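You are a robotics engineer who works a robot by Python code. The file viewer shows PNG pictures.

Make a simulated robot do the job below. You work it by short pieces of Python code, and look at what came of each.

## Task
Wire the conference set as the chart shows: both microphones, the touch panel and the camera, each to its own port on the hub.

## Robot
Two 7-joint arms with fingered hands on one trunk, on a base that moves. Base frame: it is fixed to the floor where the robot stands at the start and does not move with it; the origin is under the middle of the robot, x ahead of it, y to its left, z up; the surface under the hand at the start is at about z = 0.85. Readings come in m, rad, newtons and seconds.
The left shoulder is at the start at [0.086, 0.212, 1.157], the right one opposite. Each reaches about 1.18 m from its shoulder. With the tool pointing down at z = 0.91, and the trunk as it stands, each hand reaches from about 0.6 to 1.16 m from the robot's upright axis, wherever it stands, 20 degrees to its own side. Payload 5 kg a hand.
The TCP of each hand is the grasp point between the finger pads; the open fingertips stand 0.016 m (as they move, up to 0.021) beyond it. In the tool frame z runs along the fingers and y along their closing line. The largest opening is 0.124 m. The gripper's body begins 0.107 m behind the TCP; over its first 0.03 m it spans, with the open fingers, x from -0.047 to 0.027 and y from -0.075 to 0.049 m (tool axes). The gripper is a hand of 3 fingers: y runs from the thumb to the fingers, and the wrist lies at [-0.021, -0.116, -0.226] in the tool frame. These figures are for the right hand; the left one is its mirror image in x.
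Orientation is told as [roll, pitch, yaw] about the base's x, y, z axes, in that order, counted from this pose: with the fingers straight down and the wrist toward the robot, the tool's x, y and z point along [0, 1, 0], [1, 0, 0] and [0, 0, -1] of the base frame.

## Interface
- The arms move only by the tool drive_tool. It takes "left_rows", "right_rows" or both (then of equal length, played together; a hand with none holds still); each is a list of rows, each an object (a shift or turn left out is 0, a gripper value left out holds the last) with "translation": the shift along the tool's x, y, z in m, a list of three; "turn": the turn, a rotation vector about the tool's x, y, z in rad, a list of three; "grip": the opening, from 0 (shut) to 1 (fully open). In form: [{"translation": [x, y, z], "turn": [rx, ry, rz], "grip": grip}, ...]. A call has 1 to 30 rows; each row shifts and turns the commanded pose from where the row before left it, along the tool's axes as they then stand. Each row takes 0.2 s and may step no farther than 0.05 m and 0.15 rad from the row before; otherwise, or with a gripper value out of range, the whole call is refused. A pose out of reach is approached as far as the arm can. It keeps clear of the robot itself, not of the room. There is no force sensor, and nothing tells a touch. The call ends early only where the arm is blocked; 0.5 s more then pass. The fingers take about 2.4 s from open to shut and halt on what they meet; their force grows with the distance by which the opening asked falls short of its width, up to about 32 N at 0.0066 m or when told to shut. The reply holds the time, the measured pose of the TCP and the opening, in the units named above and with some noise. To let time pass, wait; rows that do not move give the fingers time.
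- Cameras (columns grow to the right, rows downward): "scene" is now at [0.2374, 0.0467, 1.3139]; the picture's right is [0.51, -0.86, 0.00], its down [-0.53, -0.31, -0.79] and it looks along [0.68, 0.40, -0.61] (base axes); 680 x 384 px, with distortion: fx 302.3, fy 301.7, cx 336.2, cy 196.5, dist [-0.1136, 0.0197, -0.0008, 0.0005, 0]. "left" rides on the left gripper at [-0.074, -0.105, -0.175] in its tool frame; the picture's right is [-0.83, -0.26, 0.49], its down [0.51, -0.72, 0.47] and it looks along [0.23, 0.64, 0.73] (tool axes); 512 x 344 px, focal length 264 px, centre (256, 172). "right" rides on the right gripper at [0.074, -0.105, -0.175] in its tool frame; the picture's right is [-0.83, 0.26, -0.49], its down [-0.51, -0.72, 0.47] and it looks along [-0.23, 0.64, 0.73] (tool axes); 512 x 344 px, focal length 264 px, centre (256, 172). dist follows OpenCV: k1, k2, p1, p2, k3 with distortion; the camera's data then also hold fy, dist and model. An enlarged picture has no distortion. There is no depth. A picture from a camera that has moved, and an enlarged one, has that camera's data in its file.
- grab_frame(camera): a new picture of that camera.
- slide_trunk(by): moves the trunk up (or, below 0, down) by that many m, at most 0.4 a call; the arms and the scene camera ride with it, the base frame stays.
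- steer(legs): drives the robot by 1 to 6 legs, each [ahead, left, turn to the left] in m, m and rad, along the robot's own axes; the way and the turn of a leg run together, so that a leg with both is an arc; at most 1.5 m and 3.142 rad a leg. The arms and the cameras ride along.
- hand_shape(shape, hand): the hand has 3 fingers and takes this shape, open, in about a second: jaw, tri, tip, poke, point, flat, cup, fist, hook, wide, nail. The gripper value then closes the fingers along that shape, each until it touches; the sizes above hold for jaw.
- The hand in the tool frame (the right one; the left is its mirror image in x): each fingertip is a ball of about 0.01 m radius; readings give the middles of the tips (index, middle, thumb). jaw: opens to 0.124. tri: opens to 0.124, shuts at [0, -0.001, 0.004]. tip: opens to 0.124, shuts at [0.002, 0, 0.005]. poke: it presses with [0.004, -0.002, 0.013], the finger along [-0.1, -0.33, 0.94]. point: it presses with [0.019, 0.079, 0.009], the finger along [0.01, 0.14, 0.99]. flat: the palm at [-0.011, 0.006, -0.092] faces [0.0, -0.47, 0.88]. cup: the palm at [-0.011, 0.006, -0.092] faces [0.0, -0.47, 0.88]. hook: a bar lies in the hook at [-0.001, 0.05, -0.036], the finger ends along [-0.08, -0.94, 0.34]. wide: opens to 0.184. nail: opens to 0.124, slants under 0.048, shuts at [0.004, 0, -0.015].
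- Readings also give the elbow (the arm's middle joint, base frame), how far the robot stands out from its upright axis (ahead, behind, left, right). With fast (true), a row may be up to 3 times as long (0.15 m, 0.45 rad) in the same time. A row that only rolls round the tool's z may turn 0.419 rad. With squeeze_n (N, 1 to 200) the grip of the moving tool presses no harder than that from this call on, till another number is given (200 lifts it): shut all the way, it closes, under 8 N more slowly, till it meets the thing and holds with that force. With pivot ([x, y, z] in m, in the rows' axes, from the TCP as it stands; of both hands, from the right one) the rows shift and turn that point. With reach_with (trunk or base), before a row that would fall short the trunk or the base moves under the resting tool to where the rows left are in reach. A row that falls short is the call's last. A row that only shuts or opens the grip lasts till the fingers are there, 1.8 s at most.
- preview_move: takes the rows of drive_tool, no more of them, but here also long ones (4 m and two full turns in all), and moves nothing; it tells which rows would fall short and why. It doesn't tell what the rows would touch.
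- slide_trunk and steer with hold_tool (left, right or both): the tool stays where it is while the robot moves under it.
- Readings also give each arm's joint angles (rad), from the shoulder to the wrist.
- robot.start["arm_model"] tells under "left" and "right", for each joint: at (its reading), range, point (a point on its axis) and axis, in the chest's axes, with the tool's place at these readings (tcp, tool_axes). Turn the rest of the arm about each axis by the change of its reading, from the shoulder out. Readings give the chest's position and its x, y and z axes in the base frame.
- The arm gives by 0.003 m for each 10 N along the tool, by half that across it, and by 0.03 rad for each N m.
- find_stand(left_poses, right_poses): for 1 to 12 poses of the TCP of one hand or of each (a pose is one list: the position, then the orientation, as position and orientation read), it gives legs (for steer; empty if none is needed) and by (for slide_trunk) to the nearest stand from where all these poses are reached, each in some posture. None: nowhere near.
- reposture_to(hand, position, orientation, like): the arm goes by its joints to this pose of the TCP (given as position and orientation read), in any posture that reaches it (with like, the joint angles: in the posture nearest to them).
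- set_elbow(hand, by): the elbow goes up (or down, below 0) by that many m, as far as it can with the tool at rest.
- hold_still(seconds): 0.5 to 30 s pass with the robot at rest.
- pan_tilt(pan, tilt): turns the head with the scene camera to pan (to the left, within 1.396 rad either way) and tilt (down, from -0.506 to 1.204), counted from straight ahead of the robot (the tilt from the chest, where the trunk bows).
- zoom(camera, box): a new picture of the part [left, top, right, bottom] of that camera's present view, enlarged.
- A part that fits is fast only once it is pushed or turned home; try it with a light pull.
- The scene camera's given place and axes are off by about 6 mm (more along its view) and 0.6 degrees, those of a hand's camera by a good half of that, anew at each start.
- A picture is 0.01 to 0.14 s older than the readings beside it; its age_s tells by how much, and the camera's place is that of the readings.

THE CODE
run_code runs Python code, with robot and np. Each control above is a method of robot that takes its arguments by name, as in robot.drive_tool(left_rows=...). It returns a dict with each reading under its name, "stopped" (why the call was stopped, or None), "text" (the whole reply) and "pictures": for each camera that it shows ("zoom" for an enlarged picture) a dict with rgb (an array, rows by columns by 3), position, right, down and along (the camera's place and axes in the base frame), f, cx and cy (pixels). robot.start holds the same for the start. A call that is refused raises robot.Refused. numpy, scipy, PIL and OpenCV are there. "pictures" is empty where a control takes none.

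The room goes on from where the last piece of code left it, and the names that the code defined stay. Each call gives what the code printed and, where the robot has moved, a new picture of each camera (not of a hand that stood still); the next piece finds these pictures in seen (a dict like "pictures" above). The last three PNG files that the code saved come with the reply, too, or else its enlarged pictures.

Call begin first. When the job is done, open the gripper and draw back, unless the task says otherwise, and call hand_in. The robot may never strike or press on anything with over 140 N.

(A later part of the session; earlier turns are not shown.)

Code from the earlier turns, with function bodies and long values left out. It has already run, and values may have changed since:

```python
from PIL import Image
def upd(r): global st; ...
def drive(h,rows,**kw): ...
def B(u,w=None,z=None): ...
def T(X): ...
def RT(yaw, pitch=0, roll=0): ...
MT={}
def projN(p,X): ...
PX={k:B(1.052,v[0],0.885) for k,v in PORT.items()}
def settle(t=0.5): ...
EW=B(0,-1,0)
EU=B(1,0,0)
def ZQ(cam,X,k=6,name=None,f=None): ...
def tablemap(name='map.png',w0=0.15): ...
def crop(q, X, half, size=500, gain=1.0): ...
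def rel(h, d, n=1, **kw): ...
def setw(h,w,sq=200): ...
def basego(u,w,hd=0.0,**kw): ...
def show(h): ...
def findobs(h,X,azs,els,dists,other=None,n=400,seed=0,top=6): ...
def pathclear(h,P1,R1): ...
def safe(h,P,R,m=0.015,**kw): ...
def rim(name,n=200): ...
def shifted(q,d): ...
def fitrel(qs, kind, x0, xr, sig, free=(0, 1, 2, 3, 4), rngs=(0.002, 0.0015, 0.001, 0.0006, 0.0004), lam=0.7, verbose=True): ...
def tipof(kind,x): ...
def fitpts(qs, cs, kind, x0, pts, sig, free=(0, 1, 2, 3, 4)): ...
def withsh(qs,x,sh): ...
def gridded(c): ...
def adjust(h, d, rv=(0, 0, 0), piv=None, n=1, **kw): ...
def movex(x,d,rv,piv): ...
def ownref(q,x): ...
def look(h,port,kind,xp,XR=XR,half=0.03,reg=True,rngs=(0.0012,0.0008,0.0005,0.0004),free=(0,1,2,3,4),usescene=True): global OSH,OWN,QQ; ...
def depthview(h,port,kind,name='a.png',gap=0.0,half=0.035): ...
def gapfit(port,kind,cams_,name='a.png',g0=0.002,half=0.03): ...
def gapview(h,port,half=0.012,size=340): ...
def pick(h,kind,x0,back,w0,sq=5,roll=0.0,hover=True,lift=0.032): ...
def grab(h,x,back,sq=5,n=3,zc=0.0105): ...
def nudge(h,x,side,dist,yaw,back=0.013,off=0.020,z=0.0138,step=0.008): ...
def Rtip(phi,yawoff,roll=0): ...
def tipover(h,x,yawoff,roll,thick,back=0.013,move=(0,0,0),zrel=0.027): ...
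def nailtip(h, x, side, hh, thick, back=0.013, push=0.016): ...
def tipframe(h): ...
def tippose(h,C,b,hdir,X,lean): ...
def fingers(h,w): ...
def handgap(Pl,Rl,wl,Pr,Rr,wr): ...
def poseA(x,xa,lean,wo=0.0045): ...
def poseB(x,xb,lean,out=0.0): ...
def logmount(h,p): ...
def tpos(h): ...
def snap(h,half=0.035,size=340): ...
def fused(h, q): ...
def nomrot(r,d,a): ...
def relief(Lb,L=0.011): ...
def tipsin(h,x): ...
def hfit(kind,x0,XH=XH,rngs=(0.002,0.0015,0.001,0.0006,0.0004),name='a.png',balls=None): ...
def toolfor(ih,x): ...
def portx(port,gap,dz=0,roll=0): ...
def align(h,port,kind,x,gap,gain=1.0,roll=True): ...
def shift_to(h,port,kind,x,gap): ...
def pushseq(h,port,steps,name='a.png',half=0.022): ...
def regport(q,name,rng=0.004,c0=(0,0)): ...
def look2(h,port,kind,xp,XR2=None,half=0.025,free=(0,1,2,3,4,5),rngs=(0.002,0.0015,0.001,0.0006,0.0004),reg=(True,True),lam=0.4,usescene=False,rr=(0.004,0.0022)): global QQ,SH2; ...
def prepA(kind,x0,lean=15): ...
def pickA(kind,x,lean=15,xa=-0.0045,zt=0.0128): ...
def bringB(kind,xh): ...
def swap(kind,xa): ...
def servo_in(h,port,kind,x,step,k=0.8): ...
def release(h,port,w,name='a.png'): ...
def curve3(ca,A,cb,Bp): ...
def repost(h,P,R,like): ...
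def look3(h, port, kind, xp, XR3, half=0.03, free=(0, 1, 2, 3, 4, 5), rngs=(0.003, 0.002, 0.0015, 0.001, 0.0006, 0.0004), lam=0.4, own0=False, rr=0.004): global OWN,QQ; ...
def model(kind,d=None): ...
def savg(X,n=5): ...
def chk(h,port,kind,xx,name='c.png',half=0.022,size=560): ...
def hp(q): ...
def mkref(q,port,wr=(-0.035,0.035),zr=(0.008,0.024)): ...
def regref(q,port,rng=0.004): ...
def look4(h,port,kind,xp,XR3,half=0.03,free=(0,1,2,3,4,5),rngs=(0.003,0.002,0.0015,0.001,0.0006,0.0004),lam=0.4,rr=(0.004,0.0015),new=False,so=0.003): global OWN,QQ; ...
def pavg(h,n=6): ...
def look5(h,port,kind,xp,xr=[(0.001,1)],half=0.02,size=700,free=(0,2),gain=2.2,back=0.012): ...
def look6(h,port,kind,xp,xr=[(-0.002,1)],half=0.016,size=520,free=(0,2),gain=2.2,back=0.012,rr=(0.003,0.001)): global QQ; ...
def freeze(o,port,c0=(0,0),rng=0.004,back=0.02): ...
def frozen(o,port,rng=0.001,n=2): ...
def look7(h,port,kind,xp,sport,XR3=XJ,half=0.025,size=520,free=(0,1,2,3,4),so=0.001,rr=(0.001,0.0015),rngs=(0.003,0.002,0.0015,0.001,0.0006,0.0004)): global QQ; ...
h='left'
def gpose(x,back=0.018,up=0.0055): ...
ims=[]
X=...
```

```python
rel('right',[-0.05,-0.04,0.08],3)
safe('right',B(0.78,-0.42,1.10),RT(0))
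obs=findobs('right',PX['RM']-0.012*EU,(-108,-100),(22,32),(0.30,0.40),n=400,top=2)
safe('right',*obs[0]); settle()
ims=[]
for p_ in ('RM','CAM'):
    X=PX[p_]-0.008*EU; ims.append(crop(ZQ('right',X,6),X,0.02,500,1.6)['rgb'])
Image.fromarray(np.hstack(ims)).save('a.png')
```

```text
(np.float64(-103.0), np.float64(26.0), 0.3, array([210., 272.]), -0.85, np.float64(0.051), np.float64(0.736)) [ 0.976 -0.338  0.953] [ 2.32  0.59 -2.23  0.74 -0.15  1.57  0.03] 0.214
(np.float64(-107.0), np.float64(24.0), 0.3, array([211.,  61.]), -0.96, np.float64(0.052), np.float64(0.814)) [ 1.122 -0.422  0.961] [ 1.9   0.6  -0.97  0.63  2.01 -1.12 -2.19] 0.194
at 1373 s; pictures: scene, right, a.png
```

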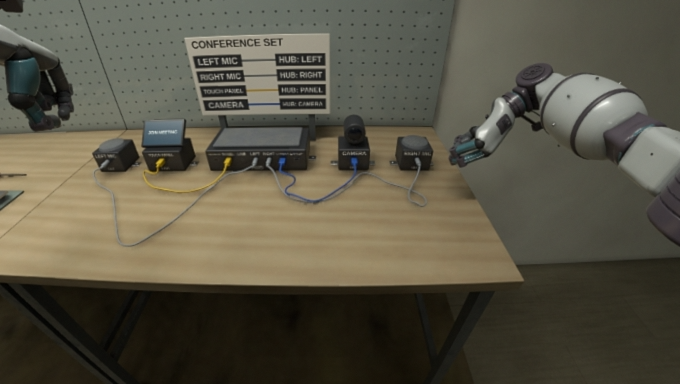

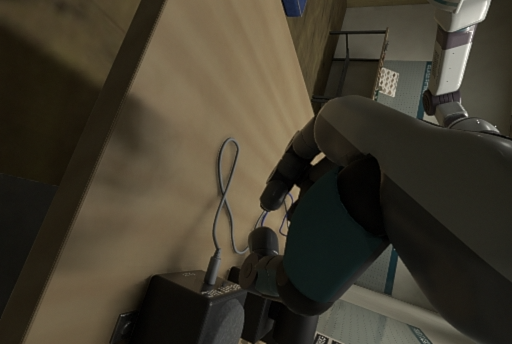

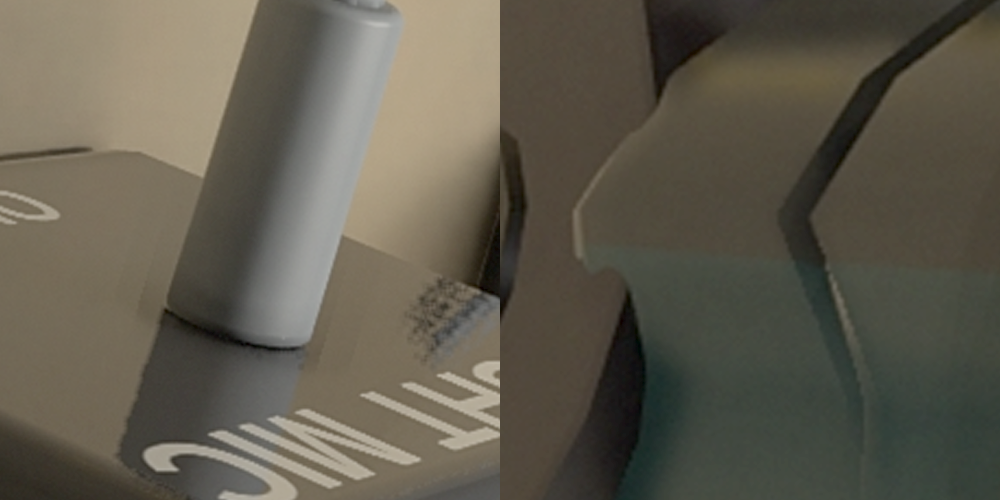

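```python
rel('right',[0,0.03,0.16],5); settle()
X=PX['CAM']-0.008*EU; ims=[crop(ZQ('right',X,6),X,0.02,500,1.6)['rgb']]
rel('right',[-0.08,-0.04,0.02],3); safe('right',B(0.74,-0.42,1.12),RT(0))
basego(0.04,0.40)
obs=findobs('left',PX['LM']-0.012*EU,(101,108),(24,34),(0.33,0.42),n=400,top=6)
k_=int(np.argmax([projN(dict(position=P_+R_@MT['left'][0],right=(R_@MT['left'][1])[:,0],down=(R_@MT['left'][1])[:,1],along=(R_@MT['left'][1])[:,2],f=264,cx=256,cy=172),PX['TP'])[0] for P_,R_ in obs]))
safe('left',*obs[k_]); settle()
for p_ in ('LM','TP'):
    X=PX[p_]-0.008*EU; ims.append(crop(ZQ('left',X,6),X,0.02,500,1.6)['rgb'])
Image.fromarray(np.hstack(ims)).save('a.png')
```

```text
base [ 0.0446  0.3987 -0.007 ]
(np.float64(106.0), np.float64(33.0), 0.33, array([312., 146.]), 1.14, np.float64(0.06), np.float64(0.693)) [1.068 0.735 1.005] [ 1.95  0.59 -0.91  0.65  1.95 -1.45 -2.41] 0.204
(np.float64(102.0), np.float64(32.0), 0.34, array([391., 262.]), 1.38, np.float64(0.104), np.float64(0.659)) [0.979 0.704 1.042] [ 2.21  0.43 -2.22  0.21  0.15  1.99  0.21] 0.24
(np.float64(105.0), np.float64(26.0), 0.34, array([317., 274.]), 1.38, np.float64(0.068), np.float64(0.718)) [0.949 0.739 0.951] [ 2.27  0.83 -1.92  1.    2.59 -1.41  2.87] 0.215
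(np.float64(105.0), np.float64(32.0), 0.34, array([326.,  69.]), 0.95, np.float64(0.084), np.float64(0.754)) [1.122 0.793 0.999] [ 2.23  0.47 -2.23  0.28  0.02  1.2   0.73] 0.24
(np.float64(107.0), np.float64(31.0), 0.34, array([309., 217.]), 1.5, np.float64(0.06), np.float64(0.685)) [0.988 0.721 0.988] [ 2.43  0.75 -2.23  1.   -0.24  1.24 -0.12] 0.245
(np.float64(106.0), np.float64(33.0), 0.34, array([332.,  64.]), 1.4, np.float64(0.101), np.float64(0.718)) [1.107 0.762 1.047] [ 2.4   0.69 -2.22  0.81  0.06  0.91  0.29] 0.261
at 1391 s; pictures: scene, right, left, a.png
```

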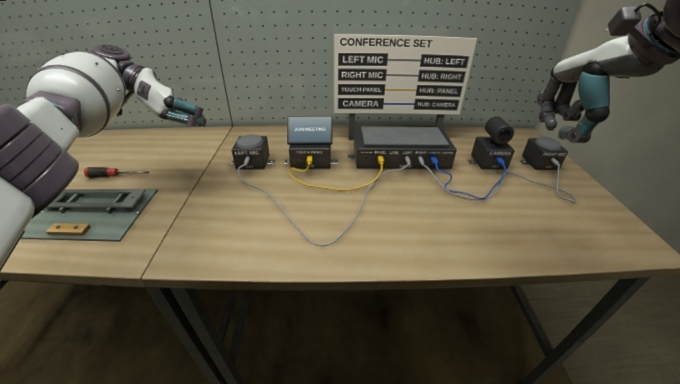

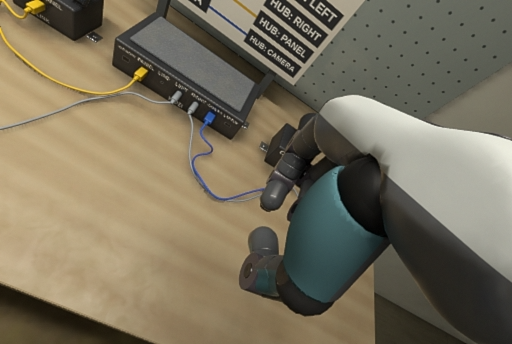

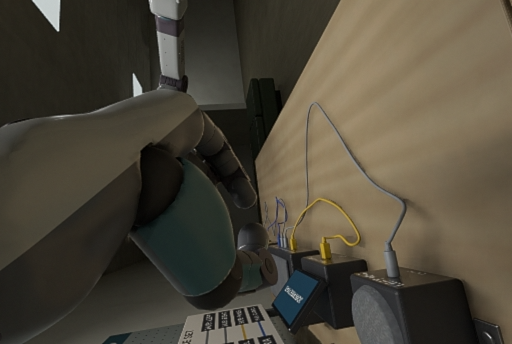

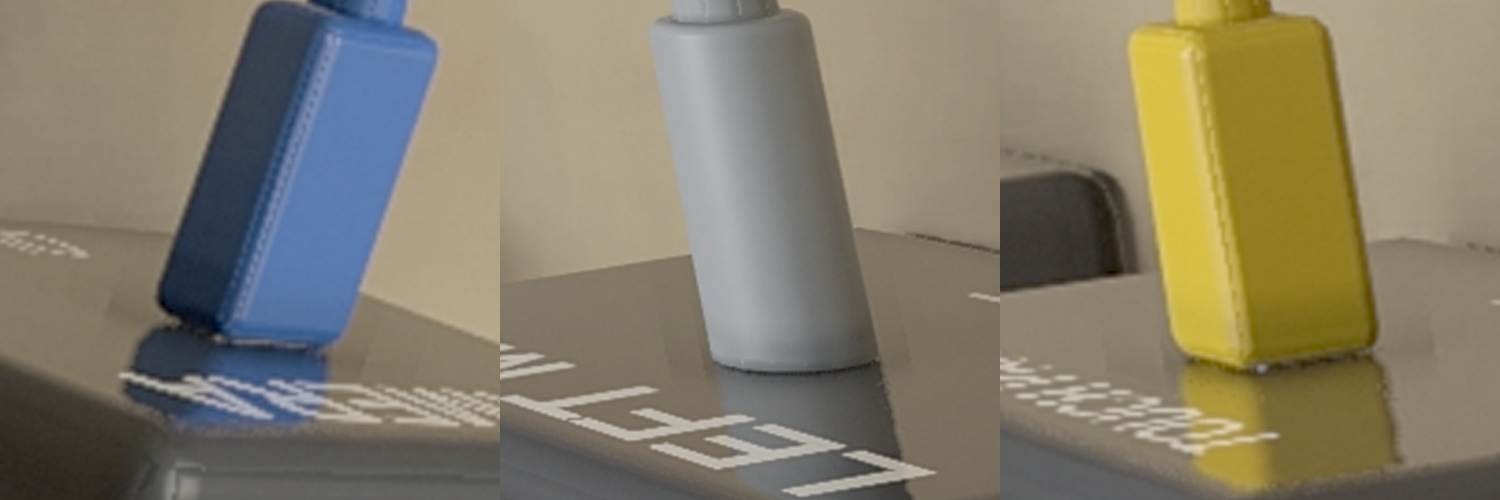

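```python
rel('left',[-0.08,0.03,0.08],3); safe('left',B(0.72,0.82,1.14),RT(0.3))
basego(-0.08,0.18)
for h_ in ('left','right'): drive(h_,[{'grip':1.0}],squeeze_n=200); drive(h_,[{}]*5)
upd(robot.hold_still(seconds=3)); show('left'); show('right')
a_=ZQ('scene',B(1.12,0.19,1.0),3.2)['rgb']; b_=ZQ('scene',B(1.03,0.18,0.88),6)['rgb']
Image.fromarray(np.hstack([a_,b_])).save('a.png'); m=tablemap('map.png',w0=0.18)
```

```text
base [-0.0827  0.1804 -0.006 ]
left pinch [0.5929 0.601  1.1546] w 0.1181 q [2.187, 1.319, -1.197, 2.028, 1.236, -1.587, 0.949] elbow [0.154 0.849 1.196]
right pinch [ 0.6031 -0.1915  1.1334] w 0.1239 q [2.416, 1.299, -1.513, 2.023, 1.363, -1.354, 0.737] elbow [ 0.157 -0.487  1.222]
at 1414 s; pictures: scene, right, left, a.png, map.png
```

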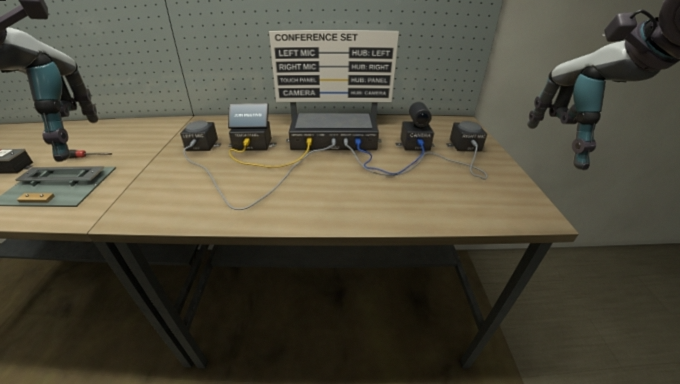

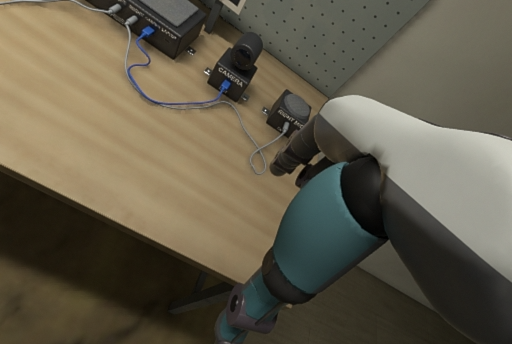

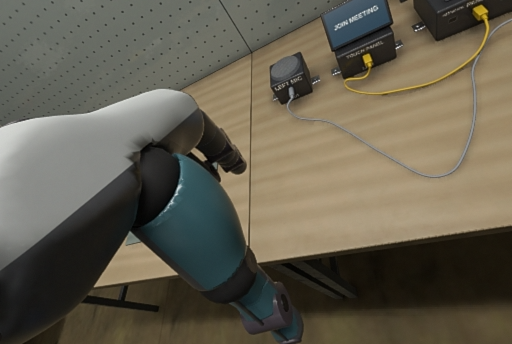

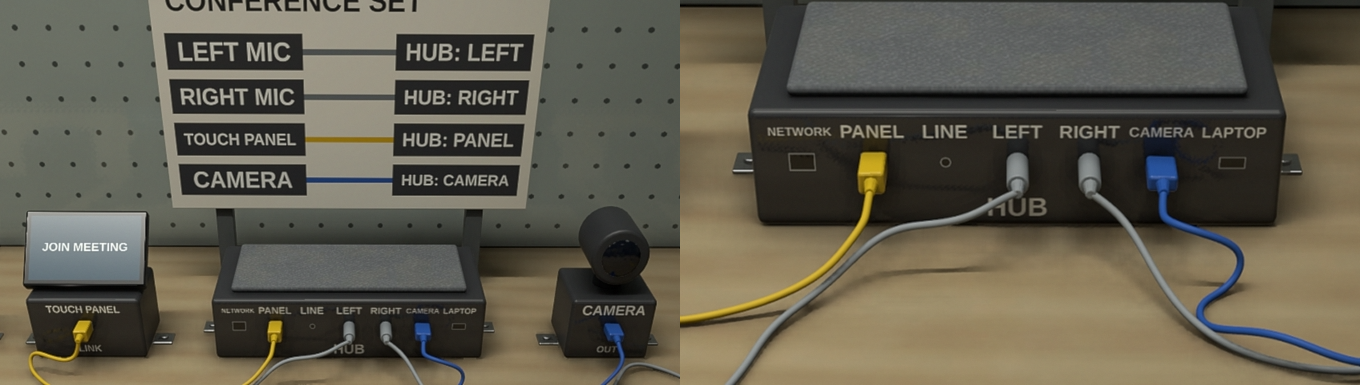

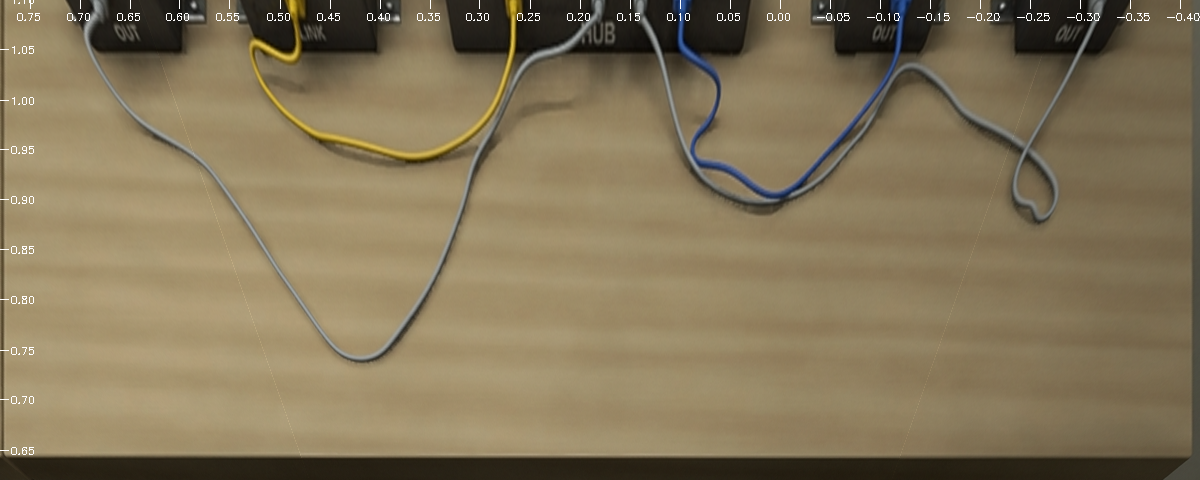

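Request:
hand_in()

```text
Handed in.
```

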